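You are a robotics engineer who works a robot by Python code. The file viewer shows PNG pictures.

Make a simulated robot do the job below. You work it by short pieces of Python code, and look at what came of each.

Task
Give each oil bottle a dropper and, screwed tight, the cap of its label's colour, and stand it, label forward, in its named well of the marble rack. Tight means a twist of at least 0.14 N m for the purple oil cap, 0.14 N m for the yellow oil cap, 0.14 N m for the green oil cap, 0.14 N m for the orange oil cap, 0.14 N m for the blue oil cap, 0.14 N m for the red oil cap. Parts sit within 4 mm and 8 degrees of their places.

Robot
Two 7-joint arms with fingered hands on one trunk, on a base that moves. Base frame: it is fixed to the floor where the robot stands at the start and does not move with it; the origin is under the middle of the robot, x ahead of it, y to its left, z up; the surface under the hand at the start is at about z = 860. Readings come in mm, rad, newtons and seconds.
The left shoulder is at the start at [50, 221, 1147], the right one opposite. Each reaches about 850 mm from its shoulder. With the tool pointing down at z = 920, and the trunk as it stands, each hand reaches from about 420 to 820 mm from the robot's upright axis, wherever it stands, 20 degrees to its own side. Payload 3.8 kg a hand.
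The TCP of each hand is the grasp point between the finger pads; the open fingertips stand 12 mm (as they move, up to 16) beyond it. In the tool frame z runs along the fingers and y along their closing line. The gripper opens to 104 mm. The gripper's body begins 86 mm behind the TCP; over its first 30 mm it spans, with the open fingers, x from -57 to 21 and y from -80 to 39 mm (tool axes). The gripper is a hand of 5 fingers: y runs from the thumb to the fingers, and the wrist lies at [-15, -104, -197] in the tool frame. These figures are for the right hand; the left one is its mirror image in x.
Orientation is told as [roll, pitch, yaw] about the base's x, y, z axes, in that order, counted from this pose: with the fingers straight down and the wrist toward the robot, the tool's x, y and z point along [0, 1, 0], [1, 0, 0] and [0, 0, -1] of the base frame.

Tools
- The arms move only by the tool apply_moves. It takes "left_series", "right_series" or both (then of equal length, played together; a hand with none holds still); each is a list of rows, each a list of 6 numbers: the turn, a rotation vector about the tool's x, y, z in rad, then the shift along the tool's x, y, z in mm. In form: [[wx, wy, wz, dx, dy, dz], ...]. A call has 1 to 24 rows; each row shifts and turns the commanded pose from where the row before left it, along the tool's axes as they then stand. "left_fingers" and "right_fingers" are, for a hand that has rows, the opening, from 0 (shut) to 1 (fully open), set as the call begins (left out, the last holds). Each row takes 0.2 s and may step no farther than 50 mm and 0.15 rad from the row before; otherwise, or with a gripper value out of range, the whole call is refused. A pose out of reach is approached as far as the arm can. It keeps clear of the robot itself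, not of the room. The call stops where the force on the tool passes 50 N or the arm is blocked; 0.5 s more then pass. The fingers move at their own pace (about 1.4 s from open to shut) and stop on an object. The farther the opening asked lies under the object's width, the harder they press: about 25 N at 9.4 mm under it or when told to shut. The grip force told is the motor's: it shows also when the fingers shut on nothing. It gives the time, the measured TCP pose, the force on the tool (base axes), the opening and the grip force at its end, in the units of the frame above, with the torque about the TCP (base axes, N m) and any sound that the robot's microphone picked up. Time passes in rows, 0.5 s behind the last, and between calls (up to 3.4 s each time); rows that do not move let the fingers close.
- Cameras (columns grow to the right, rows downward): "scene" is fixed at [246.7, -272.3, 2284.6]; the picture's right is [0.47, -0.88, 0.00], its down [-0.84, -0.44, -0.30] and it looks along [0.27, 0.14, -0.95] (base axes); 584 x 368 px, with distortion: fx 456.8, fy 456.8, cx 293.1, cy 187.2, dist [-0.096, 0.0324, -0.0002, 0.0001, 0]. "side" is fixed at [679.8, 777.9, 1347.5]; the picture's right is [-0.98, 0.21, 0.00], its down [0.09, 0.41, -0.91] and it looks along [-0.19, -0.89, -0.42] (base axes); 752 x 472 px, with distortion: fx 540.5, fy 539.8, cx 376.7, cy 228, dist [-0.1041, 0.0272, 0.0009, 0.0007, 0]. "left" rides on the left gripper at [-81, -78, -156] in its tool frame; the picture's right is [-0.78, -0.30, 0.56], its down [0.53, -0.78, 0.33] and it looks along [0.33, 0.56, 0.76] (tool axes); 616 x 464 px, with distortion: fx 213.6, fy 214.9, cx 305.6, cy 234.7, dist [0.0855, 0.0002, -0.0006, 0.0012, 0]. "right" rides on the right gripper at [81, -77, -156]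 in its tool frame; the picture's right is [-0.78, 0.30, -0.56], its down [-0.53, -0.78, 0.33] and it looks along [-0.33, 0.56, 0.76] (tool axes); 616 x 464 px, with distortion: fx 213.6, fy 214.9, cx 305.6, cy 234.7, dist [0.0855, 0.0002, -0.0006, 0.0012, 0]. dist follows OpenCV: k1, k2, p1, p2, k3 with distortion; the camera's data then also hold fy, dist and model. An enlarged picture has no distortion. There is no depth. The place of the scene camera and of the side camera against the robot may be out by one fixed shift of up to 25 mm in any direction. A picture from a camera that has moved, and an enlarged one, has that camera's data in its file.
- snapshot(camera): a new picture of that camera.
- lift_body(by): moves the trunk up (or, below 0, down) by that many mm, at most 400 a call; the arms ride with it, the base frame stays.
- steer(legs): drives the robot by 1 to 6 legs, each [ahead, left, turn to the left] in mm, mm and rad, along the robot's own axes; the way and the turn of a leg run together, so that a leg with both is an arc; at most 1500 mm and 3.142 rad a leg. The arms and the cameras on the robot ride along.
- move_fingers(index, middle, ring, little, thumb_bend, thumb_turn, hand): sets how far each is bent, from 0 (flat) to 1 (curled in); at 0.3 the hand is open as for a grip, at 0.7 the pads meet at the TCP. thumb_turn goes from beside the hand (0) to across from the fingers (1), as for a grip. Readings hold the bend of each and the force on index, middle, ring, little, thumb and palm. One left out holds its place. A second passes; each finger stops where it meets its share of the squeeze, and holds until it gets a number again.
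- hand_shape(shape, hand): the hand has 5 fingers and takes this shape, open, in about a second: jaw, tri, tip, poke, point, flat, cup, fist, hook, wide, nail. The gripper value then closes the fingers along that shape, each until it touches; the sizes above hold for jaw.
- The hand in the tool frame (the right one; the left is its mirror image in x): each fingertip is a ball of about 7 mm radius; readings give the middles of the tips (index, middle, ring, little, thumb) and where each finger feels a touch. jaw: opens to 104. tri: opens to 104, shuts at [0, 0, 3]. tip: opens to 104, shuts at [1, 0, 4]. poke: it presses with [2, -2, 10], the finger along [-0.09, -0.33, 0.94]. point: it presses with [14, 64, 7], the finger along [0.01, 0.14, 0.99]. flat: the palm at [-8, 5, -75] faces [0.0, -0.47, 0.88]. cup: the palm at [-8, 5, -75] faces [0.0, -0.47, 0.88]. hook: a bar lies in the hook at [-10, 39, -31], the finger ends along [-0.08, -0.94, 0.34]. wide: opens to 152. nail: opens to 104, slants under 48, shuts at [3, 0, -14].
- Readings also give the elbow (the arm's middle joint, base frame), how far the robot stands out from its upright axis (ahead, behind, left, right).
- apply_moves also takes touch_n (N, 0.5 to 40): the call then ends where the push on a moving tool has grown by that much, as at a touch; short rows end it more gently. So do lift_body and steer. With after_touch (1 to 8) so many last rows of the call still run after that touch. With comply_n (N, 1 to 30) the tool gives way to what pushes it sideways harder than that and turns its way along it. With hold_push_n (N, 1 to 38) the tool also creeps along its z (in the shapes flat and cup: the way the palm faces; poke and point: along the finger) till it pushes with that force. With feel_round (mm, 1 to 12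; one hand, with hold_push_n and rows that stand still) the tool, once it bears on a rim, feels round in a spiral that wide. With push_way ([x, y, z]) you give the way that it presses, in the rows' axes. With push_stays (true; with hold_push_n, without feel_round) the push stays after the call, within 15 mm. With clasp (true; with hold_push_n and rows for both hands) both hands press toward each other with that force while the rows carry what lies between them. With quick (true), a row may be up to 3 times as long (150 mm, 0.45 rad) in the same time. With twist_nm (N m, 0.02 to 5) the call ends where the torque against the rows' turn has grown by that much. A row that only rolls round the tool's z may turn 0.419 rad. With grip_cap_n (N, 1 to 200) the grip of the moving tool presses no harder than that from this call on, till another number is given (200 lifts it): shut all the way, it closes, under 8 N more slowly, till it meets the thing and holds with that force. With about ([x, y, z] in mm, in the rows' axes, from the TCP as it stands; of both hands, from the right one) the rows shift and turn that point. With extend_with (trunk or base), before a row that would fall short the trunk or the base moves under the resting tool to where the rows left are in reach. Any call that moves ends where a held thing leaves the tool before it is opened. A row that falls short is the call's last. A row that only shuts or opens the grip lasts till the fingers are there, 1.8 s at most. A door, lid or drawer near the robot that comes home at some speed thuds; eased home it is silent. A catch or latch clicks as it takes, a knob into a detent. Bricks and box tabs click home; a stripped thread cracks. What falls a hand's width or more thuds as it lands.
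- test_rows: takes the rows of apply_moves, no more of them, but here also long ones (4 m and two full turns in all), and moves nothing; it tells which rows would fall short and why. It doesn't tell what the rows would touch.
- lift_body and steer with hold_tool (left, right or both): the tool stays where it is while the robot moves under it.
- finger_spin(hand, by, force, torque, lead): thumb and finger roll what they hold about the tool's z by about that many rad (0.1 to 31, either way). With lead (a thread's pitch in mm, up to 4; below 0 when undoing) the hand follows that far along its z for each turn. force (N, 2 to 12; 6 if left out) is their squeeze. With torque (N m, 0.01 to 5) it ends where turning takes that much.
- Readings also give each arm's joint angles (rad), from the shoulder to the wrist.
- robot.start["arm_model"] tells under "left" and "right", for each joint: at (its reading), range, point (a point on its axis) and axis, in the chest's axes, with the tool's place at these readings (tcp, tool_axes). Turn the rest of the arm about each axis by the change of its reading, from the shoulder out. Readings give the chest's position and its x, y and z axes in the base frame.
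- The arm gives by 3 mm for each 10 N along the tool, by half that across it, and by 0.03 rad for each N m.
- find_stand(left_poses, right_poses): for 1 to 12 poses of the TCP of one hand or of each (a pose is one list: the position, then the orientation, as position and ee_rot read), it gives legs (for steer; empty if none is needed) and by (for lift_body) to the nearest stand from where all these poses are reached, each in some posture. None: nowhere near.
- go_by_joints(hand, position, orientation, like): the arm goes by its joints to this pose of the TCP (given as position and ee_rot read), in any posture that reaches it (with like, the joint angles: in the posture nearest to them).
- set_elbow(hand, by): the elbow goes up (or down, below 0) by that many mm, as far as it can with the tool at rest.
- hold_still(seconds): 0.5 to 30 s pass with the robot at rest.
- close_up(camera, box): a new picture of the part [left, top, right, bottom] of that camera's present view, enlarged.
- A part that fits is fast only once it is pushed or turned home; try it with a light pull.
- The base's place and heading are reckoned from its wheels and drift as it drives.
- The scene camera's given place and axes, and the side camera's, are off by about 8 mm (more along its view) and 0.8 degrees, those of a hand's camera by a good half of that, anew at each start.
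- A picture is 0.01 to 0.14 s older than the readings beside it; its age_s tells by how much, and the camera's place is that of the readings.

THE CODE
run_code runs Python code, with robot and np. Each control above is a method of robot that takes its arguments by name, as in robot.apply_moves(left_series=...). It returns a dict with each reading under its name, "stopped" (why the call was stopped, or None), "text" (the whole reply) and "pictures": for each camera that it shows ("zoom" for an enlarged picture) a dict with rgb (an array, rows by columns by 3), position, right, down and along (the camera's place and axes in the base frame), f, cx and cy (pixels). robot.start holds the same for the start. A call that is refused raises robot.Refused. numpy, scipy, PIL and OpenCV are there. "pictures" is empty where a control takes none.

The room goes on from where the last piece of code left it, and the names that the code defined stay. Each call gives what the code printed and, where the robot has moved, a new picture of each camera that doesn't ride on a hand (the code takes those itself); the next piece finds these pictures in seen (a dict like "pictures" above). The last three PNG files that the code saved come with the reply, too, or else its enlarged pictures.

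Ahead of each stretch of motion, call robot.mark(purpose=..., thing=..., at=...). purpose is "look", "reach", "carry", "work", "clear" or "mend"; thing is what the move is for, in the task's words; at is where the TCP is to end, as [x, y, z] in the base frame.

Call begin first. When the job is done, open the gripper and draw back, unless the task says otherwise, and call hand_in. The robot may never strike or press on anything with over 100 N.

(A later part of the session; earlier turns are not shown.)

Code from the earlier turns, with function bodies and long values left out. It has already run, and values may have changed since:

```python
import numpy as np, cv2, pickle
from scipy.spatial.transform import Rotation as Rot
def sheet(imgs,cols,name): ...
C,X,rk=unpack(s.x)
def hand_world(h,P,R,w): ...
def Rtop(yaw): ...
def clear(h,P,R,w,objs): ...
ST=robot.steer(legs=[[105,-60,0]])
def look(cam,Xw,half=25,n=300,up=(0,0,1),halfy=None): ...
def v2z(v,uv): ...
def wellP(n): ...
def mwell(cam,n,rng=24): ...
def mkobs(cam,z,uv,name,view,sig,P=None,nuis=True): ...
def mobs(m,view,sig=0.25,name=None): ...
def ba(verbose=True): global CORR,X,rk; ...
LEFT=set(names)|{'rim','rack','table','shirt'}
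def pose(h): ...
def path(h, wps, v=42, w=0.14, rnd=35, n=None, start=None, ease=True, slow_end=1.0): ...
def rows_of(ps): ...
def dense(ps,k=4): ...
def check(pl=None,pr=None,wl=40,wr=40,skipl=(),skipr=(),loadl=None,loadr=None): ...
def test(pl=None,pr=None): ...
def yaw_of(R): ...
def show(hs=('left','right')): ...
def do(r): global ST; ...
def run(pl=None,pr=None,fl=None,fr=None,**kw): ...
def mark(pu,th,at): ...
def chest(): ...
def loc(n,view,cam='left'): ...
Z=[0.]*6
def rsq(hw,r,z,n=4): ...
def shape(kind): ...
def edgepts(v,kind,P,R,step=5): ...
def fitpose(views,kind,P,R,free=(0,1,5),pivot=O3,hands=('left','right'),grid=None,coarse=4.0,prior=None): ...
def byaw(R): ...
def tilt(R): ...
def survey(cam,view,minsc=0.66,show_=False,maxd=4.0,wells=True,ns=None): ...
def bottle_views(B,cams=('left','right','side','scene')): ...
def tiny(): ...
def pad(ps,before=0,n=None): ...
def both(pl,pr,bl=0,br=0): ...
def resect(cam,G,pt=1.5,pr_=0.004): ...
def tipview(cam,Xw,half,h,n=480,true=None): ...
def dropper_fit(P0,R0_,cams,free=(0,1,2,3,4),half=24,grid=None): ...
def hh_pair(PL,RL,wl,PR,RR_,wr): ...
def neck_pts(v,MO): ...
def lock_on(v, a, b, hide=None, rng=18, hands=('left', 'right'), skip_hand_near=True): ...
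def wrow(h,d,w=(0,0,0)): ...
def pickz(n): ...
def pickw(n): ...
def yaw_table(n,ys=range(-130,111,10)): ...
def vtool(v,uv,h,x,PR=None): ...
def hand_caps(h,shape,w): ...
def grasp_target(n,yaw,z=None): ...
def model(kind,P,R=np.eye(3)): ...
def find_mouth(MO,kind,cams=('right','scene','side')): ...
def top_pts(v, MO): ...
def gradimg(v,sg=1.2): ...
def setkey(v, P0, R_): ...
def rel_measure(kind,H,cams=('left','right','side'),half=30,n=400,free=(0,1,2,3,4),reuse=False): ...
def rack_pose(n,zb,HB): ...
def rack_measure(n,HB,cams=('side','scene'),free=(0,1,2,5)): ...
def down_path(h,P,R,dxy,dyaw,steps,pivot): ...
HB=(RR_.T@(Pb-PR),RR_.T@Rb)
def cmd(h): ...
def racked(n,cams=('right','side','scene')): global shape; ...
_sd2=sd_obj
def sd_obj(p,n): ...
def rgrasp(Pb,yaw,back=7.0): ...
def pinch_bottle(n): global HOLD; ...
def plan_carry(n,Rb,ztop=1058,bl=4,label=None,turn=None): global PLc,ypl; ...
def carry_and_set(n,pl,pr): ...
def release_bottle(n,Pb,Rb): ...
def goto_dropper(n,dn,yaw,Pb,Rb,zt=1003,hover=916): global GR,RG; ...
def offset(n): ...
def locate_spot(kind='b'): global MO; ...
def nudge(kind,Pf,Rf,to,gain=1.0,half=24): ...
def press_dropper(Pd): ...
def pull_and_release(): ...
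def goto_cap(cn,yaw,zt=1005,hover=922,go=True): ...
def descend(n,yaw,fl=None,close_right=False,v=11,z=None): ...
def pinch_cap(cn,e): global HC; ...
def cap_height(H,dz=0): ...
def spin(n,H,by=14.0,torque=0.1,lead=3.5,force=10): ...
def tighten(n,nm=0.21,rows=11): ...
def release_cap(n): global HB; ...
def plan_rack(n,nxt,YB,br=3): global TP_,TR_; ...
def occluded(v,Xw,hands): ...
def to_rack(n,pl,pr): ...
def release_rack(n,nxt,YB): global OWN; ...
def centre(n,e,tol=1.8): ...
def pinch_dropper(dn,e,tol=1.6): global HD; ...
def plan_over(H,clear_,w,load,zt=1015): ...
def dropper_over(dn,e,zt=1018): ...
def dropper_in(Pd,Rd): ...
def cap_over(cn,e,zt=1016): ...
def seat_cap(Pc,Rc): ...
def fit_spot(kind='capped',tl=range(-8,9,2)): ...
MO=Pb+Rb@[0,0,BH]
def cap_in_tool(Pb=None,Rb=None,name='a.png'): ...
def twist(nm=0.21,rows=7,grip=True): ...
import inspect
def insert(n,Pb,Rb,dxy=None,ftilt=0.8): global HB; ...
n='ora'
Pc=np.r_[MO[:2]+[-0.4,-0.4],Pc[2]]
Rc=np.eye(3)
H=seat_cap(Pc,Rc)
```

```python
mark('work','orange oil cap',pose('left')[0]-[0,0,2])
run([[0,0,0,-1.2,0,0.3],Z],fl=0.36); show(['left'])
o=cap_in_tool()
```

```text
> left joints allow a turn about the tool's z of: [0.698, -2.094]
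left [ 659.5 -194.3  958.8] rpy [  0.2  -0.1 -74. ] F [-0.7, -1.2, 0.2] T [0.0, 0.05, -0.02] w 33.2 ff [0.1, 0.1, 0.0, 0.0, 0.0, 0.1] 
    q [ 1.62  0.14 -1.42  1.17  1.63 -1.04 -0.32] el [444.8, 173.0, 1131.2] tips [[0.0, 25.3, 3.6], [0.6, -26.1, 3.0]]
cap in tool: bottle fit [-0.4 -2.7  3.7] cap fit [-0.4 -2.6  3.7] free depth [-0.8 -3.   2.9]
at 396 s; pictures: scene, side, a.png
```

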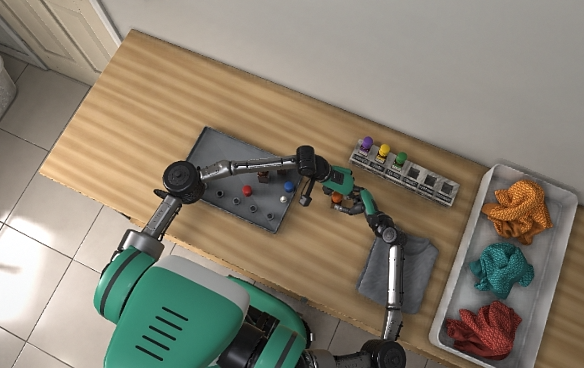

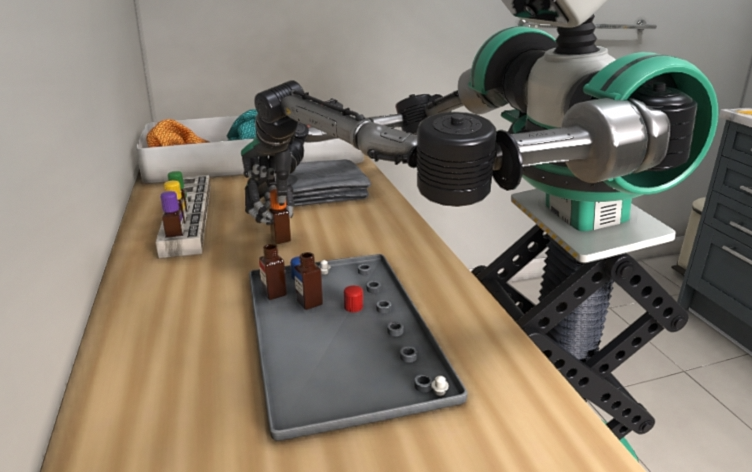

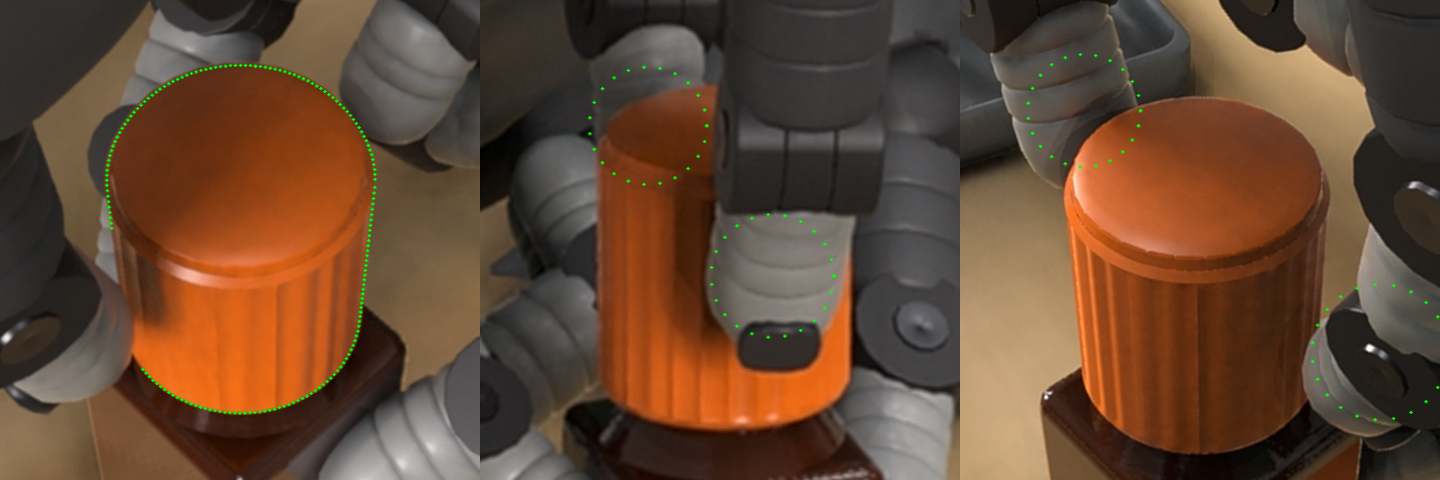

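```python
twist(rows=7)
```

```text
before [0.6, 1.3, -0.1] [0.01, -0.04, 0.05] [0.01, -0.02, -0.07] 20.0 [23.7, 0.0, 0.0, 0.0, 24.3, 0.0] [-1.0, 17.7, 3.4] [-0.7, -19.4, 2.4]
STOPPED: stopped in row 7 (left hand): the torque grew by the amount asked; the commanded pose is now the measured one
  > left joints allow a turn about the tool's z of: [0.349, -2.443]
  > stopped in row 7 (left hand): the torque grew by the amount asked; the commanded pose is now the measured one
left [ 659.8 -192.7  957.2] rpy [  0.1   0.1 -90.7] F [1.6, 0.8, 1.0] T [-0.01, -0.02, 0.23] w 18.9 ff [25.6, 0.0, 0.0, 0.1, 26.1, 0.0] 
    q [ 1.58  0.04 -1.33  0.95  1.76 -1.2  -0.76] el [445.0, 145.1, 1122.3] tips [[0.1, 18.2, 3.6], [-4.2, -18.6, 3.3]]
right [ 661.1 -201.1  911.9] rpy [56.1 -0.1 15.1] F [-1.5, -1.2, -0.2] T [0.01, -0.04, -0.22] w 21.5 ff [10.3, 8.6, 0.0, 0.0, 20.2, 0.0] 
    q [ 0.83  0.92 -0.77  1.54  1.98 -0.82  0.13] el [294.7, -500.6, 1016.9] tips [[9.9, 18.1, 4.9], [-8.2, 17.7, 3.6], [1.7, -23.0, 3.1]]
turned -16.902254956359286 asked 0.15
at 399 s; pictures: scene, side, a.png
```

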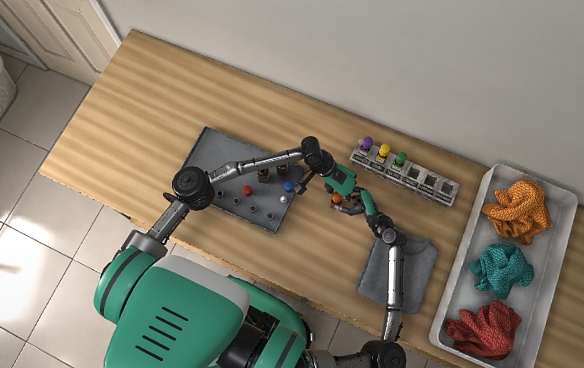

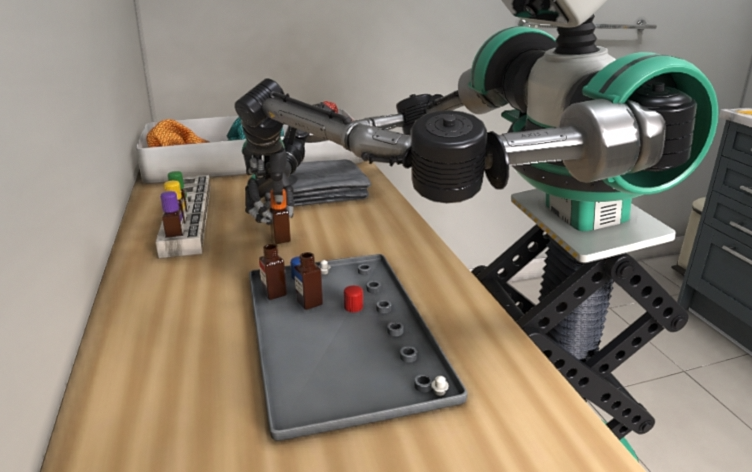

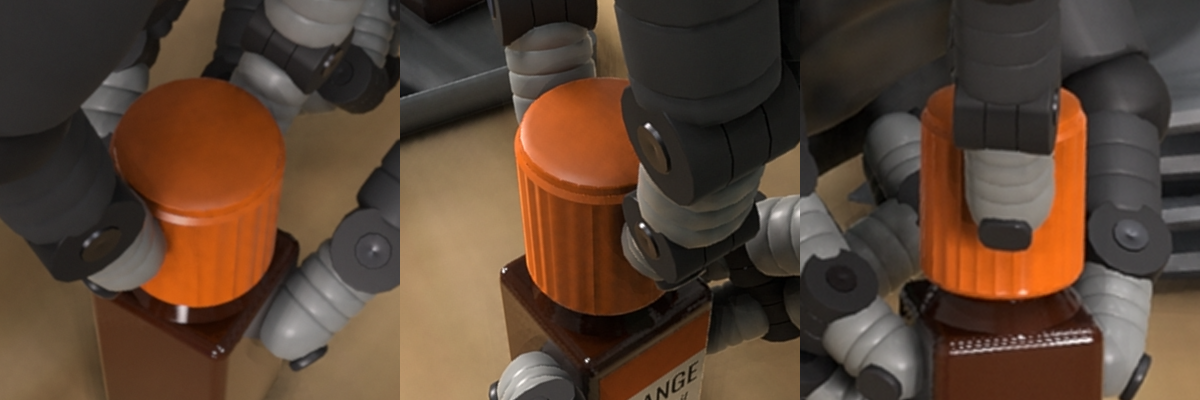

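```python
release_cap(n)
yaw_table('pep',range(-20,61,10))
YB=22
pl,pr=plan_rack(n,'pep',YB)
```

```text
[ 657.935 -191.876  860.319] -76.33295049046036 [0.1 0.1] 0.5830501253437536
[-37.501  -0.547  36.671] [[9.9, 18.1, 4.9], [-8.4, 18.9, 3.8], [-25.2, -3.8, -66.3], [-37.0, -6.1, -70.3], [1.3, -22.3, 3.0]]
pep -20:15 -10:19 0:23 10:27 20:32 30:36 40:40 50:43 60:39
rack pose [ 850.339 -373.583  952.487] [ 56.182  -0.152 -87.18 ]
{'left': (19.7, 'pep', 18.0), 'right': (11.2, 'in_tea', 19.0), 'right load': (7.0, 'rack', 19.0), 'hands': (16.7, 0.0), 'rows': 20}
every row is in reach
thumb room going in [np.float64(11.2), np.float64(11.2), np.float64(6.7), np.float64(4.4)] rack 10.0
at 401 s; pictures: scene, side, a.png
```

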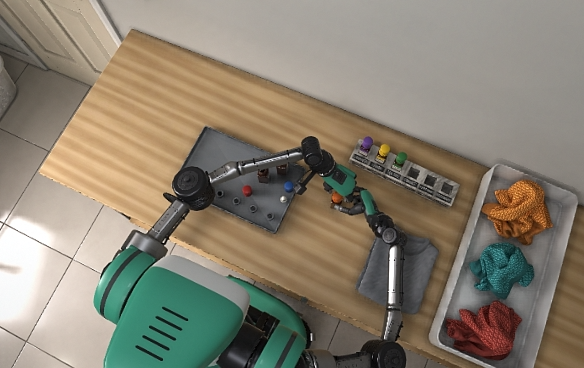

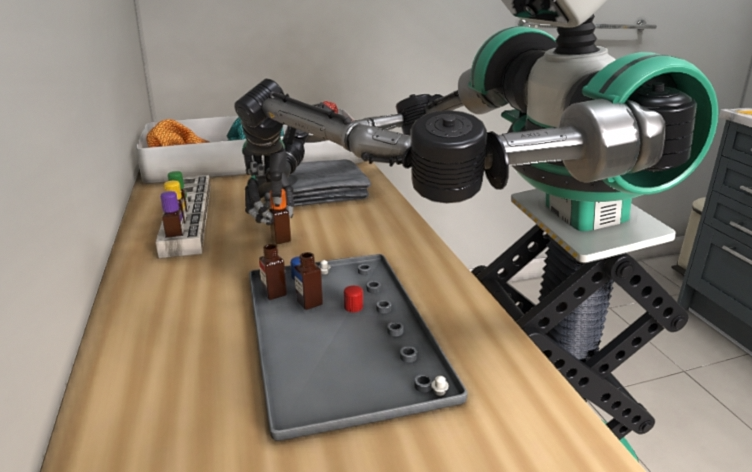

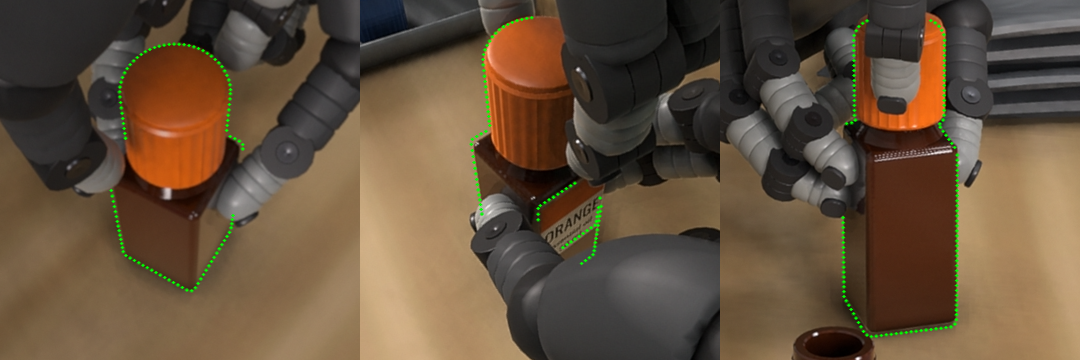

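```python
Pb,Rb=to_rack(n,pl,pr)
Pb6,Rb6=rack_measure(n,HB,free=(0,1,2,3,4,5))
```

```text
left off aim [ 0.1 -1.4  1.1] [0.08 0.1  0.06]
right off aim [-0.   0.1 -0.4] [ 0.22 -0.13 -0.02]
  > left joints allow a turn about the tool's z of: [4.014, -1.92]
  > right joints allow a turn about the tool's z of: [2.094, -1.745]
left [627.6  49.8 979.1] rpy [ 0.1  0.1 22.1] F [0.9, 0.2, -0.3] T [0.01, -0.04, 0.01] w 40.6 ff [0.0, 0.0, 0.1, 0.1, 0.0, 0.0] 
    q [ 1.78  0.71 -1.59  1.96  0.99 -1.62  1.62] el [394.9, 328.9, 1168.5] tips [[0.4, 27.2, 4.9], [-0.9, -27.1, 3.0]]
right [ 850.3 -373.5  952.1] rpy [ 56.3   0.1 -87.2] F [-0.9, 0.0, -0.3] T [0.0, -0.04, -0.02] w 22.6 ff [9.5, 9.4, 0.0, 0.0, 19.0, 0.0] 
    q [ 1.05  0.53 -0.81  1.3  -0.11 -1.31  2.42] el [374.3, -411.5, 1010.1] tips [[9.9, 18.1, 4.9], [-9.7, 18.5, 4.6], [1.3, -22.3, 3.0]]
foot - well [-2.2  1.3  6.8] by reading [0.1 0.3 6.6] yaw off 1.5 tilt [-0.1 -0.2] 0.54
foot - well [-2.6  1.   7.1] by reading [0.1 0.3 6.6] yaw off 1.3 tilt [ 0.7 -0. ] 0.59
at 405 s; pictures: scene, side, a.png
```

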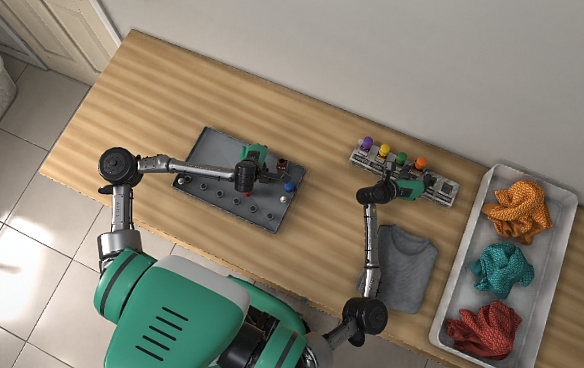

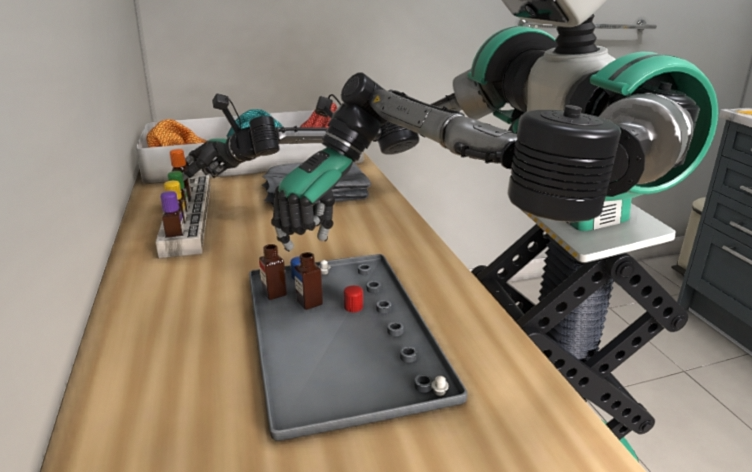

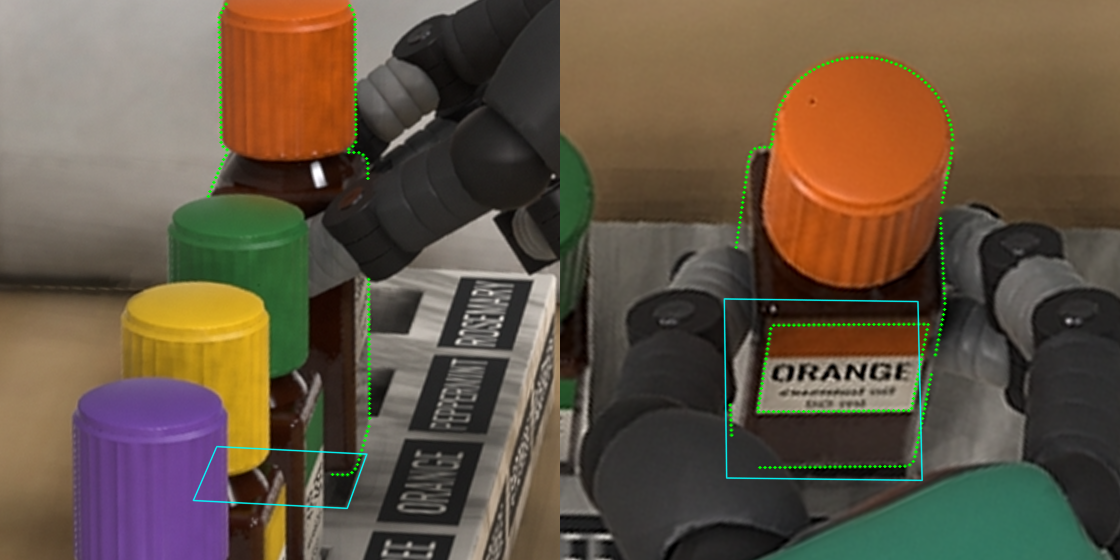

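```python
Pm=(Pb+Pb6)/2; Rm=Rot.from_matrix([Rb,Rb6]).mean().as_matrix()
dep=insert(n,Pm,Rm)
```

```text
cmd - read [-0.1  0.4  0.6]
first row [-0.017  0.004  0.009 -0.478  1.188  2.931]
STOPPED: stopped in row 11 (right hand): the force on the tool changed by as much as was asked; the commanded pose now lies on the row's line, as far along as the tool got
  > right joints allow a turn about the tool's z of: [2.269, -2.094]
  > stopped in row 11 (right hand): the force on the tool changed by as much as was asked; the commanded pose now lies on the row's line, as far along as the tool got
right [ 850.3 -374.4  922.2] rpy [ 56.9  -0.5 -88.2] F [0.2, -0.1, 1.1] T [0.0, 0.0, 0.0] w 23.1 ff [9.9, 9.2, 0.0, 0.1, 19.1, 0.0] 
    q [ 1.02  0.5  -0.82  1.24 -0.17 -1.26  2.48] el [371.6, -398.5, 1000.0] tips [[9.7, 18.7, 3.7], [-9.3, 19.1, 3.8], [0.7, -21.4, 2.2]]
moved [  0.   -0.9 -29.9] depth -22.971144591292614
at 408 s; pictures: scene, side, a.png
```

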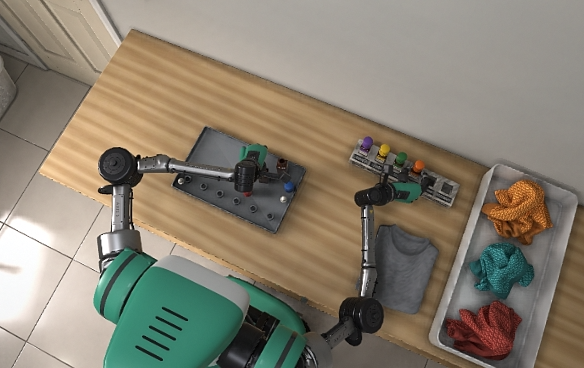

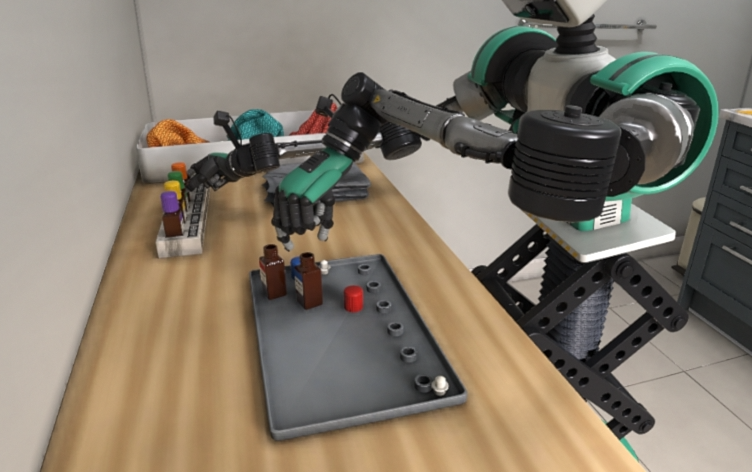

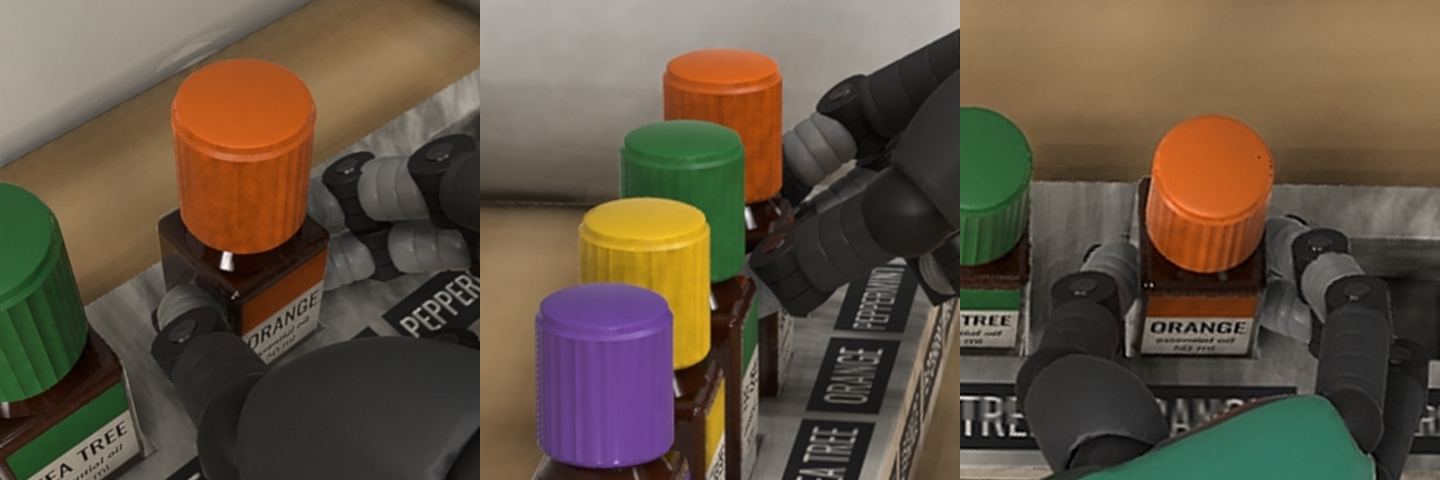

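```python
e=release_rack('ora','pep',YB)
```

```text
36.1 [0.0, 0.1, 0.0, 0.0, 0.1, 0.0] [-1.0, -0.5, -0.3]
left [('pep', [0.4, -0.4]), ('ros', [0.3, -0.3]), ('c_ros', [0.5, -0.3]), ('c_pep', [0.4, -0.3]), ('d5', [0.8, -0.6]), ('d6', [0.3, -0.3]), ('r1', [0.9, -0.5]), ('r2', [0.7, -0.6]), ('r3', [1.0, -0.4]), ('r4', [0.4, -0.5]), ('r5', [0.5, -0.2]), ('r6', [0.3, -0.3])] left out []
true tool - read: [-0.36  0.27  0.08] [0.04 0.05 0.08] rms 0.13
{'left': (5.6, 'pep', 4.0), 'right': (1.1, 'in_tea', 0.0), 'hands': (160.2, 6.0), 'rows': 7}
left off aim [ 0.1 -1.2  1. ] [-0.02  0.05  0.06]
right off aim [0.5 0.1 0.1] [-0. -0. -0.]
  > left joints allow a turn about the tool's z of: [4.014, -1.745]
  > right joints allow a turn about the tool's z of: [3.316, -1.92]
left [627.8  49.8 946.5] rpy [ 0.   0.1 22.1] F [-0.3, 0.1, 0.6] T [-0.02, 0.03, 0.0] w 40.6 ff [0.0, 0.0, 0.1, 0.0, 0.0, 0.1] 
    q [ 1.72  0.7  -1.62  1.96  0.93 -1.58  1.65] el [394.8, 327.0, 1153.6] tips [[0.4, 27.2, 4.9], [-0.9, -27.1, 3.0]]
right [ 801.5 -375.9  955.4] rpy [ 56.6  -0.1 -88.2] F [0.2, 0.2, 0.0] T [-0.01, 0.01, 0.0] w 35.7 ff [0.0, 0.0, 0.1, 0.0, 0.0, 0.1] 
    q [ 0.92  0.64 -0.75  1.57 -0.12 -1.44  2.44] el [342.2, -437.6, 992.0] tips [[9.0, 25.5, 4.1], [-9.1, 25.9, 3.6], [0.1, -26.1, 3.3]]
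left [('pep', [-1.1, -1.2]), ('ros', [-1.3, -1.0]), ('c_ros', [-0.7, -1.1]), ('c_pep', [-1.0, -0.7]), ('d6', [-0.9, -0.7]), ('r1', [-0.2, -2.4]), ('r2', [-0.1, -2.0]), ('r3', [-0.6, -1.8]), ('r4', [-0.7, -1.5]), ('r5', [-0.7, -1.2]), ('r6', [-0.8, -0.8])] left out []
true tool - read: [0.87 0.7  0.75] [0.11 0.02 0.04] rms 0.14
still to go (tool axes) [ 1.3 -0.8  1.8]
ora foot - well [ -0.4  -0.3 -23.4] yaw off -0.3 tilt [0.  0.2] 0.6
at 411 s; pictures: scene, side, a.png
```

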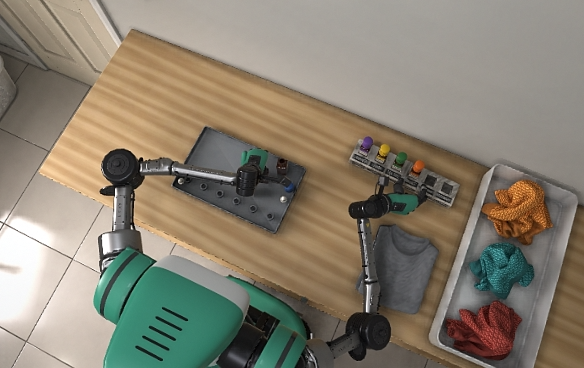

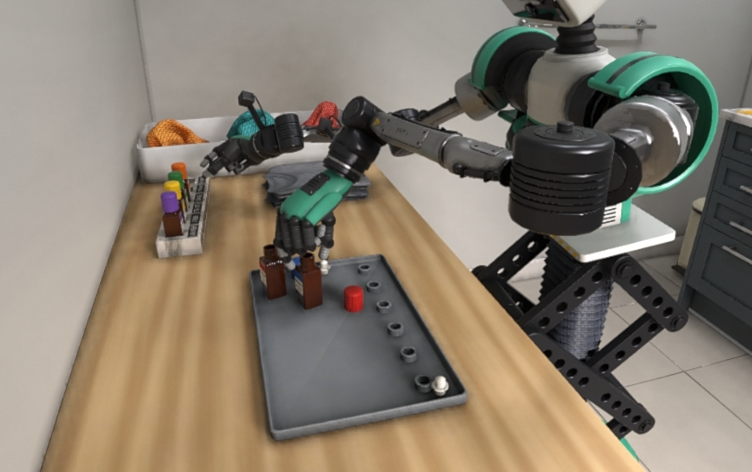

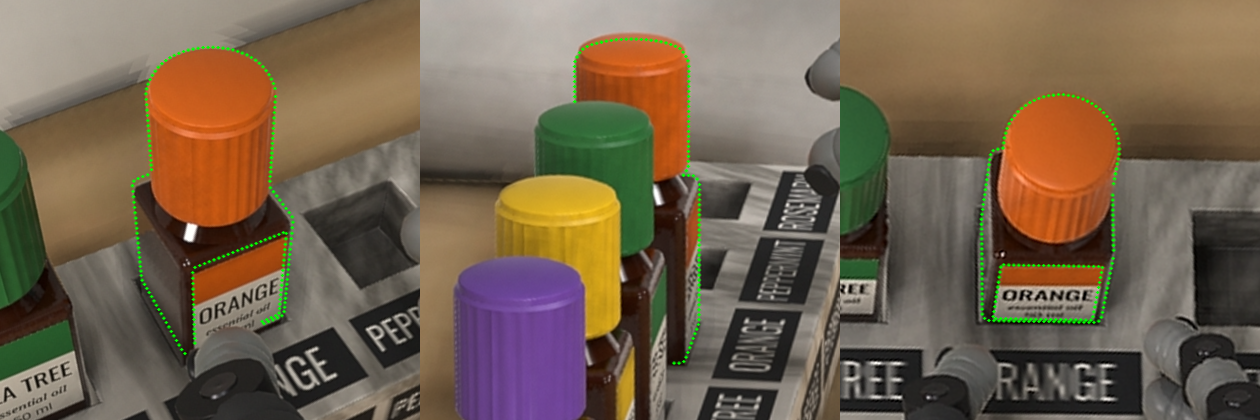

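```python
n='pep'
e=centre(n,e,tol=2.0)
Pb,Rb=pinch_bottle(n)
pl,pr=plan_carry(n,Rb,bl=3)
```

```text
> left joints allow a turn about the tool's z of: [4.014, -1.745]
left [627.9  49.7 946.5] rpy [ 0.   0.1 22.1] F [-1.2, -1.0, -0.7] T [0.0, -0.01, -0.02] w 16.6 ff [8.4, 0.0, 0.0, 0.0, 8.5, 0.0] 
    q [ 1.72  0.7  -1.62  1.96  0.93 -1.58  1.65] el [394.8, 327.0, 1153.6] tips [[-1.0, 12.4, 4.2], [-0.5, -18.7, 3.4]]
[-0.836 -0.021 -0.558] yaw 17.449740339901712 21.72926940576533 [-1.2 -0.2] 0.5773314755798579
[ 1.813 -1.53  81.76 ]
left yaw 22.058875112536697 -> -70.39086522736501
{'left': (32.7, 'ros', 0.0), 'left load': (19.8, 'ros', 5.25), 'right': (34.6, 'in_ora', 3.0), 'hands': (22.9, 19.0), 'rows': 20}
every row is in reach
at 413 s; pictures: scene, side, a.png
```

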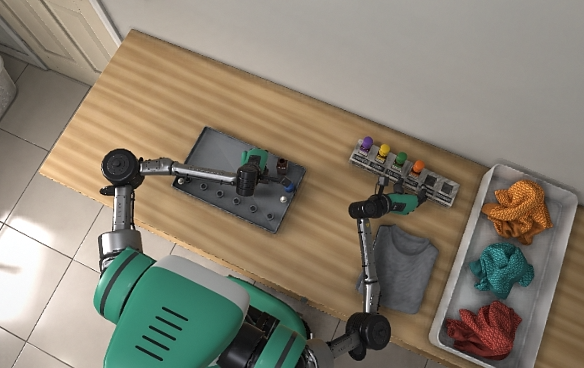

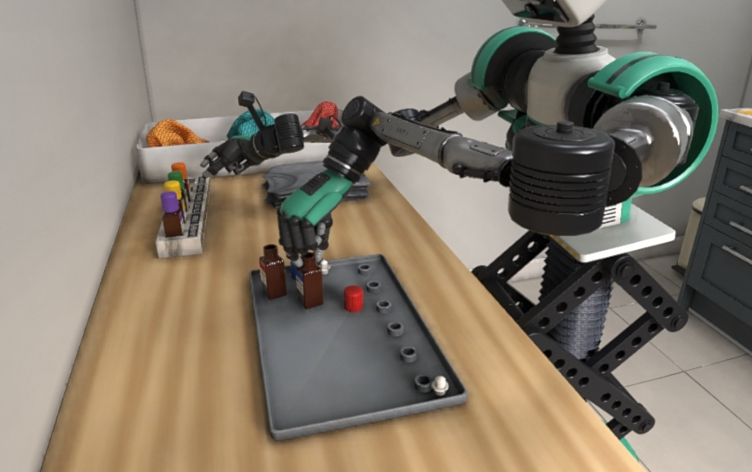

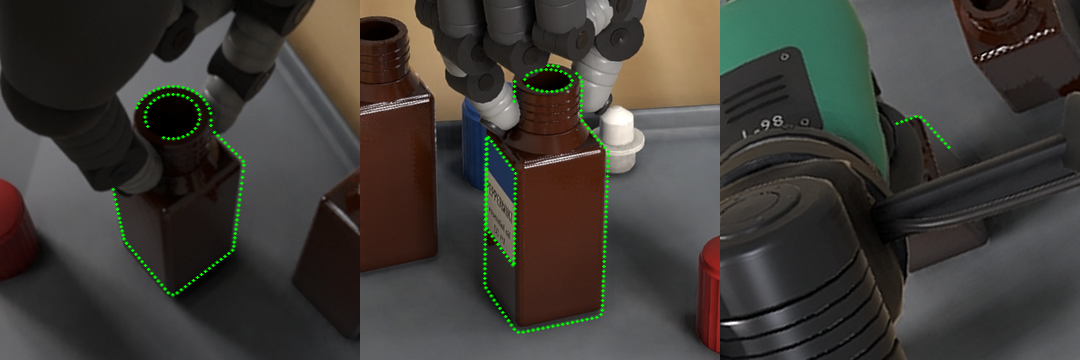

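```python
PL,RL_=pose('left'); Nk=Pb+[0,0,80]
sheet([look('left',Nk,24,480)['rgb'],tipview('side',Nk,24,'left',480)],2,'a.png')
print(ST['text'])
```

```text
t: 412.7
left_position: [627.9, 49.7, 946.5]
left_ee_rot: [0.0, 0.001, 0.385]
left_force: [-1.2, -1.0, -0.7]
left_mean force: [0.19, -0.23, 0.08]
left_wrist_torque: [0.0, -0.01, -0.02]
left_grip_width: 16.6
left_finger_force: 5.0
left_shape: tip
left_bend: [0.65, 0.96, 0.98, 0.99, 0.62, 1.0]
left_finger forces: [8.4, 0.0, 0.0, 0.0, 8.5, 0.0]
left_fingertips: [[-1.0, 12.4, 4.2], [9.1, -3.2, -50.7], [25.2, -6.1, -59.4], [35.9, -7.6, -66.9], [-0.5, -18.7, 3.4]]
left_touch: [[1.3, 9.4, 4.2], -, -, -, [2.0, -12.4, 2.9]]
left_joint angles: [1.724, 0.705, -1.62, 1.963, 0.927, -1.583, 1.651]
left_elbow: [394.8, 327.0, 1153.6]
right_position: [801.5, -376.2, 955.2]
right_ee_rot: [0.988, -0.002, -1.539]
right_force: [-0.5, -0.3, -0.2]
right_mean force: [-0.13, -0.09, 0.19]
right_wrist_torque: [0.02, -0.01, -0.01]
right_grip_width: 35.7
right_finger_force: 0.0
right_shape: tri
right_bend: [0.56, 0.55, 0.95, 0.96, 0.56, 1.0]
right_finger forces: [0.0, 0.0, 0.0, 0.1, 0.1, 0.1]
right_fingertips: [[9.0, 25.5, 4.1], [-9.1, 25.9, 3.6], [-25.0, -7.6, -56.3], [-36.1, -7.7, -61.9], [0.1, -26.1, 3.3]]
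right_joint angles: [0.92, 0.635, -0.749, 1.567, -0.119, -1.435, 2.435]
right_elbow: [343.2, -438.6, 994.2]
left joints allow a turn about the tool's z of: [4.014, -1.745]
trunk travel left (down, up): [-231.0, 226.0]
robot x, y, heading: [107.1, -59.6, -0.001]
stands out: [717.0, 378.0, 449.0, 458.0]
chest position: [114.5, -59.7, 1157.6]
chest axes: [[0.9909, -0.0007, -0.1346], [0.0007, 1.0, 0.0001], [0.1346, -0.0002, 0.9909]]
at 413 s; pictures: a.png
```

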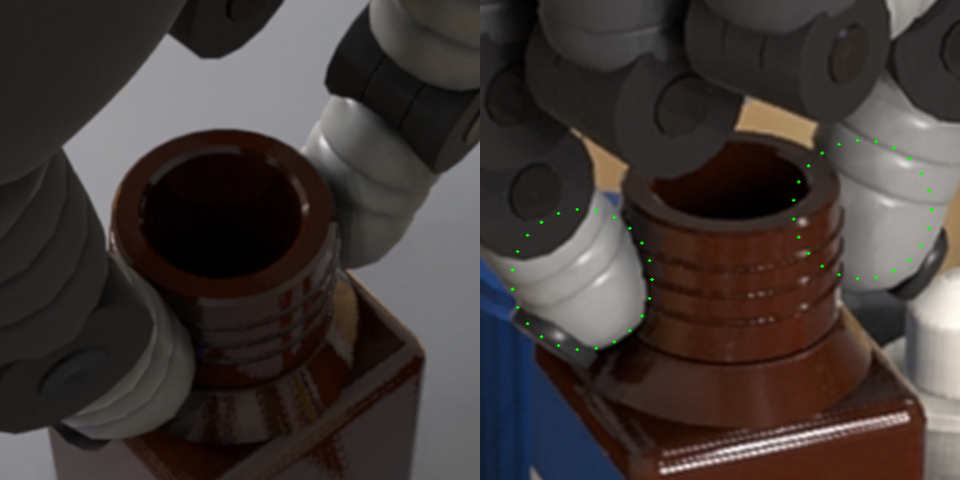

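```python
Pb,Rb=carry_and_set(n,pl,pr)
```

```text
left off aim [ 1.6 -0.7 -1. ] [ 0.   -0.18 -0.08]
right off aim [0.9 1.5 1. ] [-0.07  0.16  0.01]
  > left joints allow a turn about the tool's z of: [0.698, -1.92]
  > right joints allow a turn about the tool's z of: [2.269, -1.222]
left [ 660.4 -197.7  947.3] rpy [  0.2  -0.1 -70.5] F [-0.3, 0.3, -1.1] T [0.01, -0.01, 0.01] w 17.0 ff [9.5, 0.0, 0.1, 0.0, 9.6, 0.0] 
    q [ 1.58  0.14 -1.4   1.19  1.53 -1.02 -0.23] el [446.2, 174.6, 1125.2] tips [[-1.0, 12.4, 4.2], [-1.0, -16.7, 3.5]]
right [ 677.7 -256.3  952.6] rpy [56.   0.2 15. ] F [-0.1, -0.3, -0.4] T [0.0, 0.01, -0.02] w 57.6 ff [0.0, 0.0, 0.0, 0.0, 0.1, 0.0] 
    q [ 0.93  0.97 -0.75  1.43  2.08 -0.96  0.07] el [301.6, -510.3, 1042.6] tips [[9.3, 36.3, 4.0], [-9.7, 35.8, 3.9], [0.5, -36.4, 2.9]]
hanging [ 660.229 -194.247  867.089] [ 661.856 -195.647  865.544] -73.21760060704311 [ 1.  -1.5] 0.6042476475477457
STOPPED: stopped in row 6 (left hand): the force on the tool changed by as much as was asked; the commanded pose now lies on the row's line, as far along as the tool got
  > left joints allow a turn about the tool's z of: [0.698, -1.92]
  > stopped in row 6 (left hand): the force on the tool changed by as much as was asked; the commanded pose now lies on the row's line, as far along as the tool got
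left [ 658.1 -196.7  940.5] rpy [  0.1  -0.2 -70.4] F [0.5, -0.3, -0.7] T [-0.02, 0.02, 0.0] w 17.1 ff [10.0, 0.0, 0.0, 0.0, 10.2, 0.0] 
    q [ 1.56  0.14 -1.41  1.2   1.52 -1.01 -0.23] el [447.2, 172.6, 1117.1] tips [[-1.0, 12.4, 4.2], [0.0, -17.4, 3.0]]
[-2.3  1.  -6.8]
at 419 s; pictures: scene, side, a.png
```

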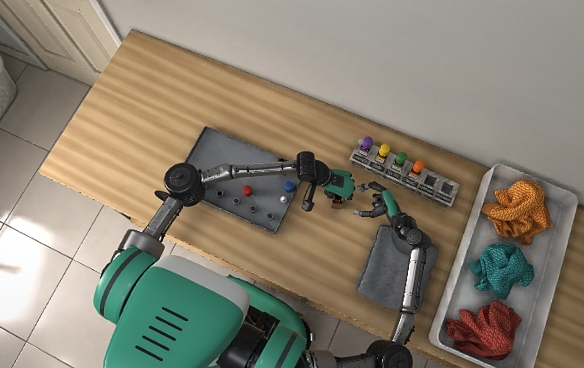

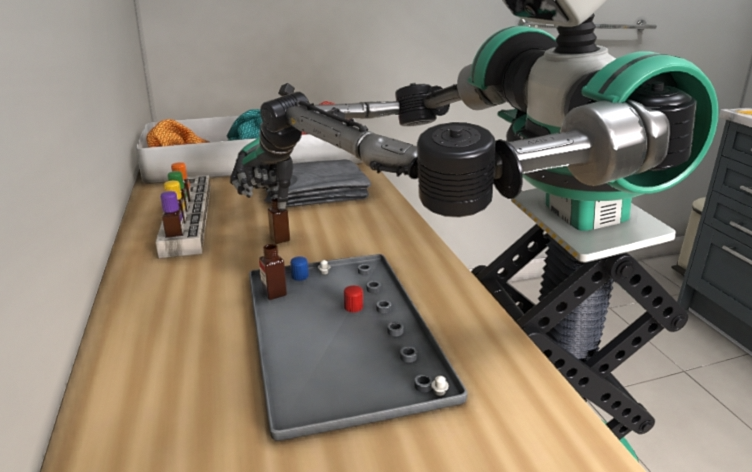

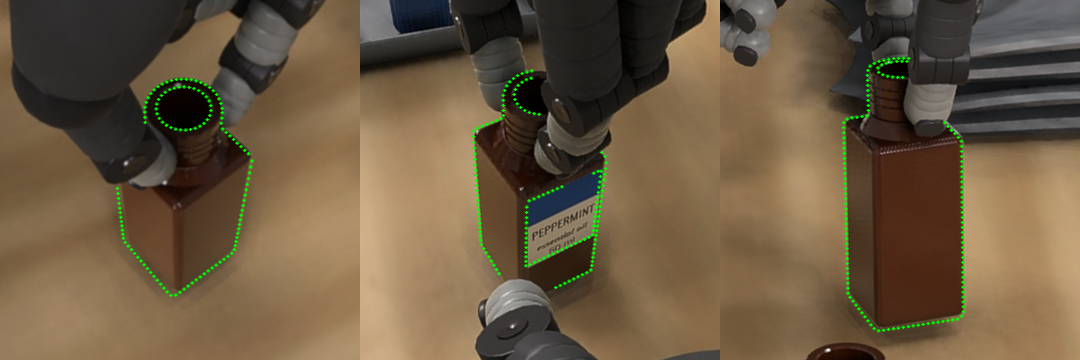

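```python
Pb,Rb=release_bottle(n,Pb,Rb)
for d_ in ('d5','d6','c_pep'): yaw_table(d_)
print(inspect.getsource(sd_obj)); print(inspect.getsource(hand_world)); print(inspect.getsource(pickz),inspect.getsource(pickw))
print({k:np.round(v,1) for k,v in X.items() if k in LEFT})
sheet([look('scene',X['d5'],60,480,up=(1,0,0))['rgb'],look('side',X['d5'],45,480)['rgb'],look('scene',X['d6']+[20,0,0],75,480,up=(1,0,0))['rgb']],3,'b.png')
```

```text
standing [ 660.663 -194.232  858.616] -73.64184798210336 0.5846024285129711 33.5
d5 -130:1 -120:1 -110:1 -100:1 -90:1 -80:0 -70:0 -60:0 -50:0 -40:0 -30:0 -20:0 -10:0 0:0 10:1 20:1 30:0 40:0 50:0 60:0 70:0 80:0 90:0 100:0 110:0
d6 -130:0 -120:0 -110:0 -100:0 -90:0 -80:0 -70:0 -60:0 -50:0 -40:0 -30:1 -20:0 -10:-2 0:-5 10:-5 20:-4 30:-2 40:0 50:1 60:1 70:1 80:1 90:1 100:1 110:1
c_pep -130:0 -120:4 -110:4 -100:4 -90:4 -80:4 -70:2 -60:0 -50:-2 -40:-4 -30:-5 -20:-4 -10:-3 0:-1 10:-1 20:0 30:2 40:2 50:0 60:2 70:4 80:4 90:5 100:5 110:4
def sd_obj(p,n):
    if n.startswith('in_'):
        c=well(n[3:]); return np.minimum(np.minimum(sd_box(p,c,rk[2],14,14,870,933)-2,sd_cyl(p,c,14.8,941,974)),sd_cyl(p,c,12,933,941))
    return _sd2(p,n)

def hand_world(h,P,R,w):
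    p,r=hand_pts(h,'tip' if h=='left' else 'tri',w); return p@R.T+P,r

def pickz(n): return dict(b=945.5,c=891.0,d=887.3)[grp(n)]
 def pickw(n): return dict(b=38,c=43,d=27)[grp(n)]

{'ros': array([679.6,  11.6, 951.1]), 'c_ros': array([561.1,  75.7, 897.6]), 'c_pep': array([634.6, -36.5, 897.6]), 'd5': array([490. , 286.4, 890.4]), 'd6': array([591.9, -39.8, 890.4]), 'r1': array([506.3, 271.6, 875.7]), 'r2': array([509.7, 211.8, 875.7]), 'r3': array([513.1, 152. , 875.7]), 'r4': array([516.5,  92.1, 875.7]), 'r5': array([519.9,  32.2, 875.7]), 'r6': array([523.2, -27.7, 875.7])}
at 421 s; pictures: scene, side, a.png, b.png
```

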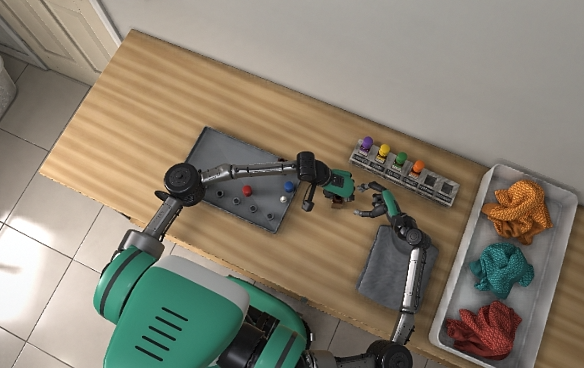

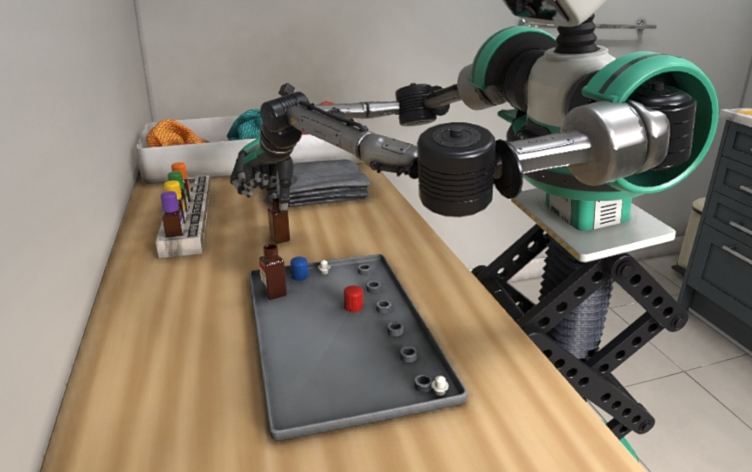

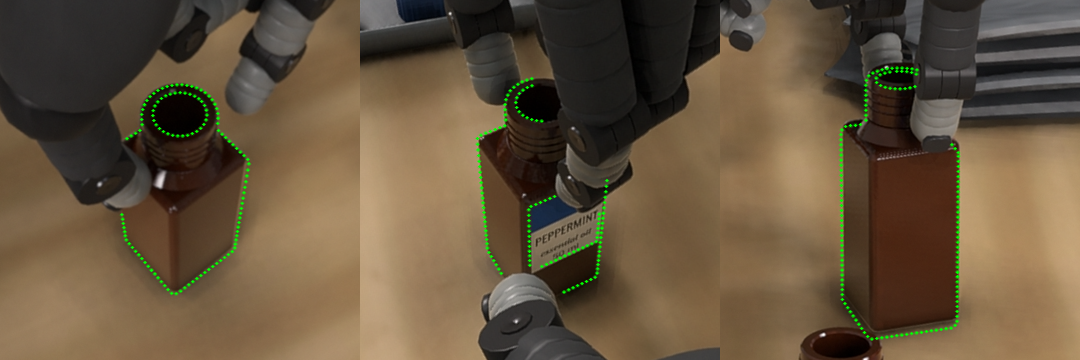

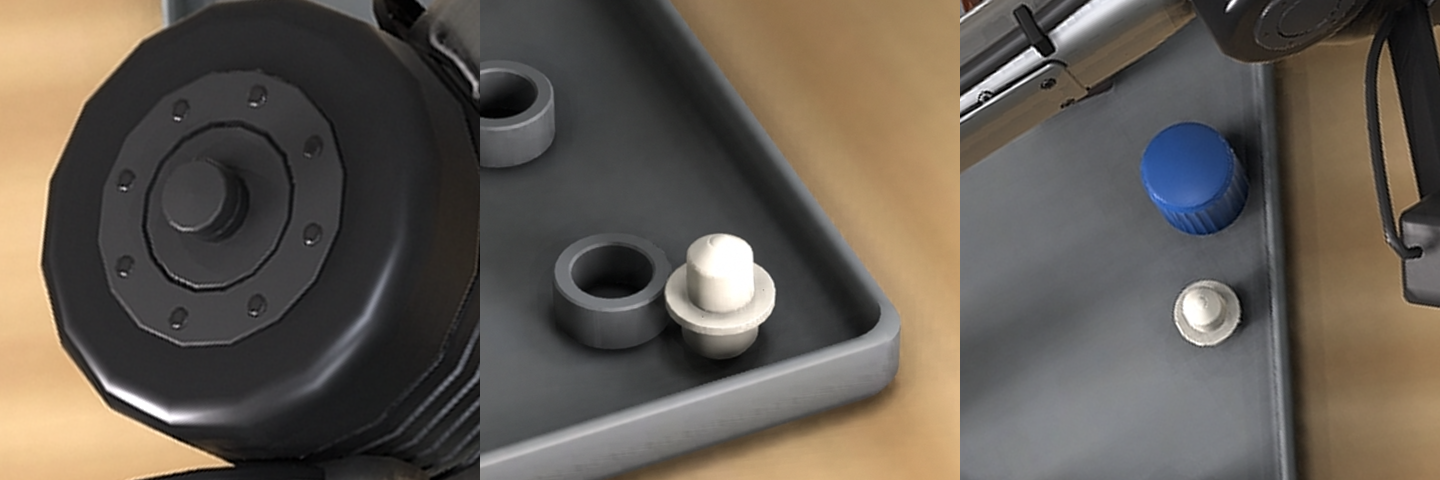

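```python
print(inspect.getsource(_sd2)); 
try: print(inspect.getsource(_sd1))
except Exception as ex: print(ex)
for w_ in (27,22):
  for z_ in (887.3,888.3):
    print('w',w_,'z',z_,' '.join('%d:%.1f/%.1f'%(y,clear('left',np.r_[X['d5'][:2],z_],Rtop(y),w_,['rim'])[0],clear('left',np.r_[X['d5'][:2],z_],Rtop(y),w_,['r1'])[0]) for y in range(-100,51,10)))
for y in (-70,-50,-30,-10,10):
    print(y,test(path('left',[(np.r_[X['d5'][:2],1000],Rtop(y)),(np.r_[X['d5'][:2],887],Rtop(y))],v=46,w=0.148)).split('\n')[0])
tiny()
```

```text
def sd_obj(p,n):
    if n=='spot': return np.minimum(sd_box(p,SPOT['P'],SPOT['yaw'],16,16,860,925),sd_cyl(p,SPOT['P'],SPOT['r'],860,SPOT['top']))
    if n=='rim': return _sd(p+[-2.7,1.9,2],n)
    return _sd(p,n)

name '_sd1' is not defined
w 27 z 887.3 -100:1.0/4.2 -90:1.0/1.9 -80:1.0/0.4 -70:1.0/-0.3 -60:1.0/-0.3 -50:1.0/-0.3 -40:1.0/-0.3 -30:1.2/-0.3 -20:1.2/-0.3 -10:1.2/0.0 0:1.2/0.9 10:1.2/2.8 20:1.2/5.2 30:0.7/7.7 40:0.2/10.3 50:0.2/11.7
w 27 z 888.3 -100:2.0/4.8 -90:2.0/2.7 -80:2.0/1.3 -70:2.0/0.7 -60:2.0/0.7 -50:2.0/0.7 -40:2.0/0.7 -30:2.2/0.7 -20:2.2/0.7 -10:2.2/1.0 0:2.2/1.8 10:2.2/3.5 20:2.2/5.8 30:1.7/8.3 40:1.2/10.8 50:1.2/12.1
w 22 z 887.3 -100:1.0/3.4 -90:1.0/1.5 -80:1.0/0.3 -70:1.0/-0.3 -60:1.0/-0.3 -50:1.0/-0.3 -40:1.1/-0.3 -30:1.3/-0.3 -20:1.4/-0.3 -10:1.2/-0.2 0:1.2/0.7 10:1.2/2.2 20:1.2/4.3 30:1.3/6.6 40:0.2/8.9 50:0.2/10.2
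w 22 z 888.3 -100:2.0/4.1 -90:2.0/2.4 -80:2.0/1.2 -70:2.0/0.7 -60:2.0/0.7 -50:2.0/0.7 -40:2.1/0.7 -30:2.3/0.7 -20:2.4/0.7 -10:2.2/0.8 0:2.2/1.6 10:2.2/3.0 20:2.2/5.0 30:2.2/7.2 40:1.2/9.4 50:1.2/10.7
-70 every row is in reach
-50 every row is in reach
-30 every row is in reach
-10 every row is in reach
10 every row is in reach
at 421 s; pictures: scene, side, t.png
```

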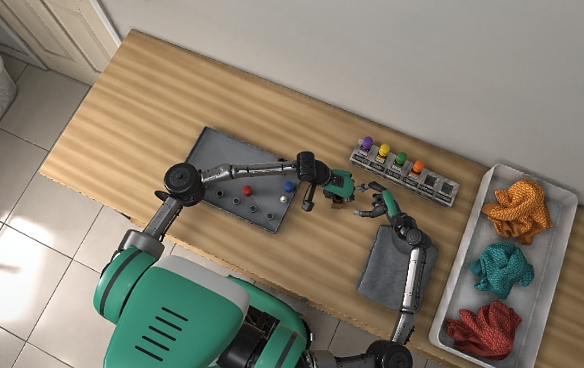

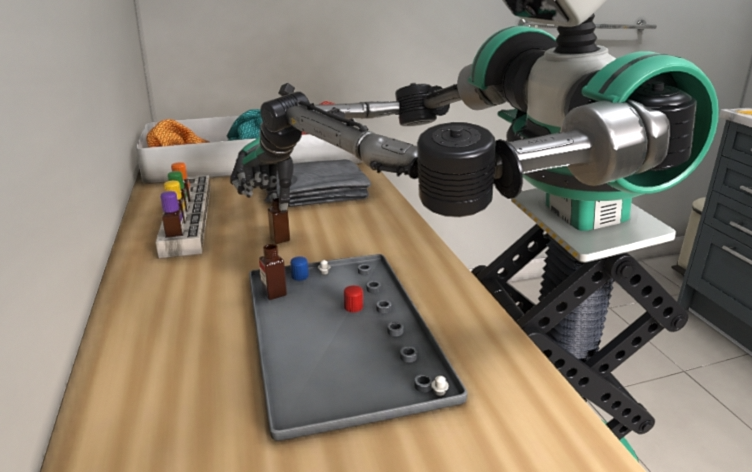

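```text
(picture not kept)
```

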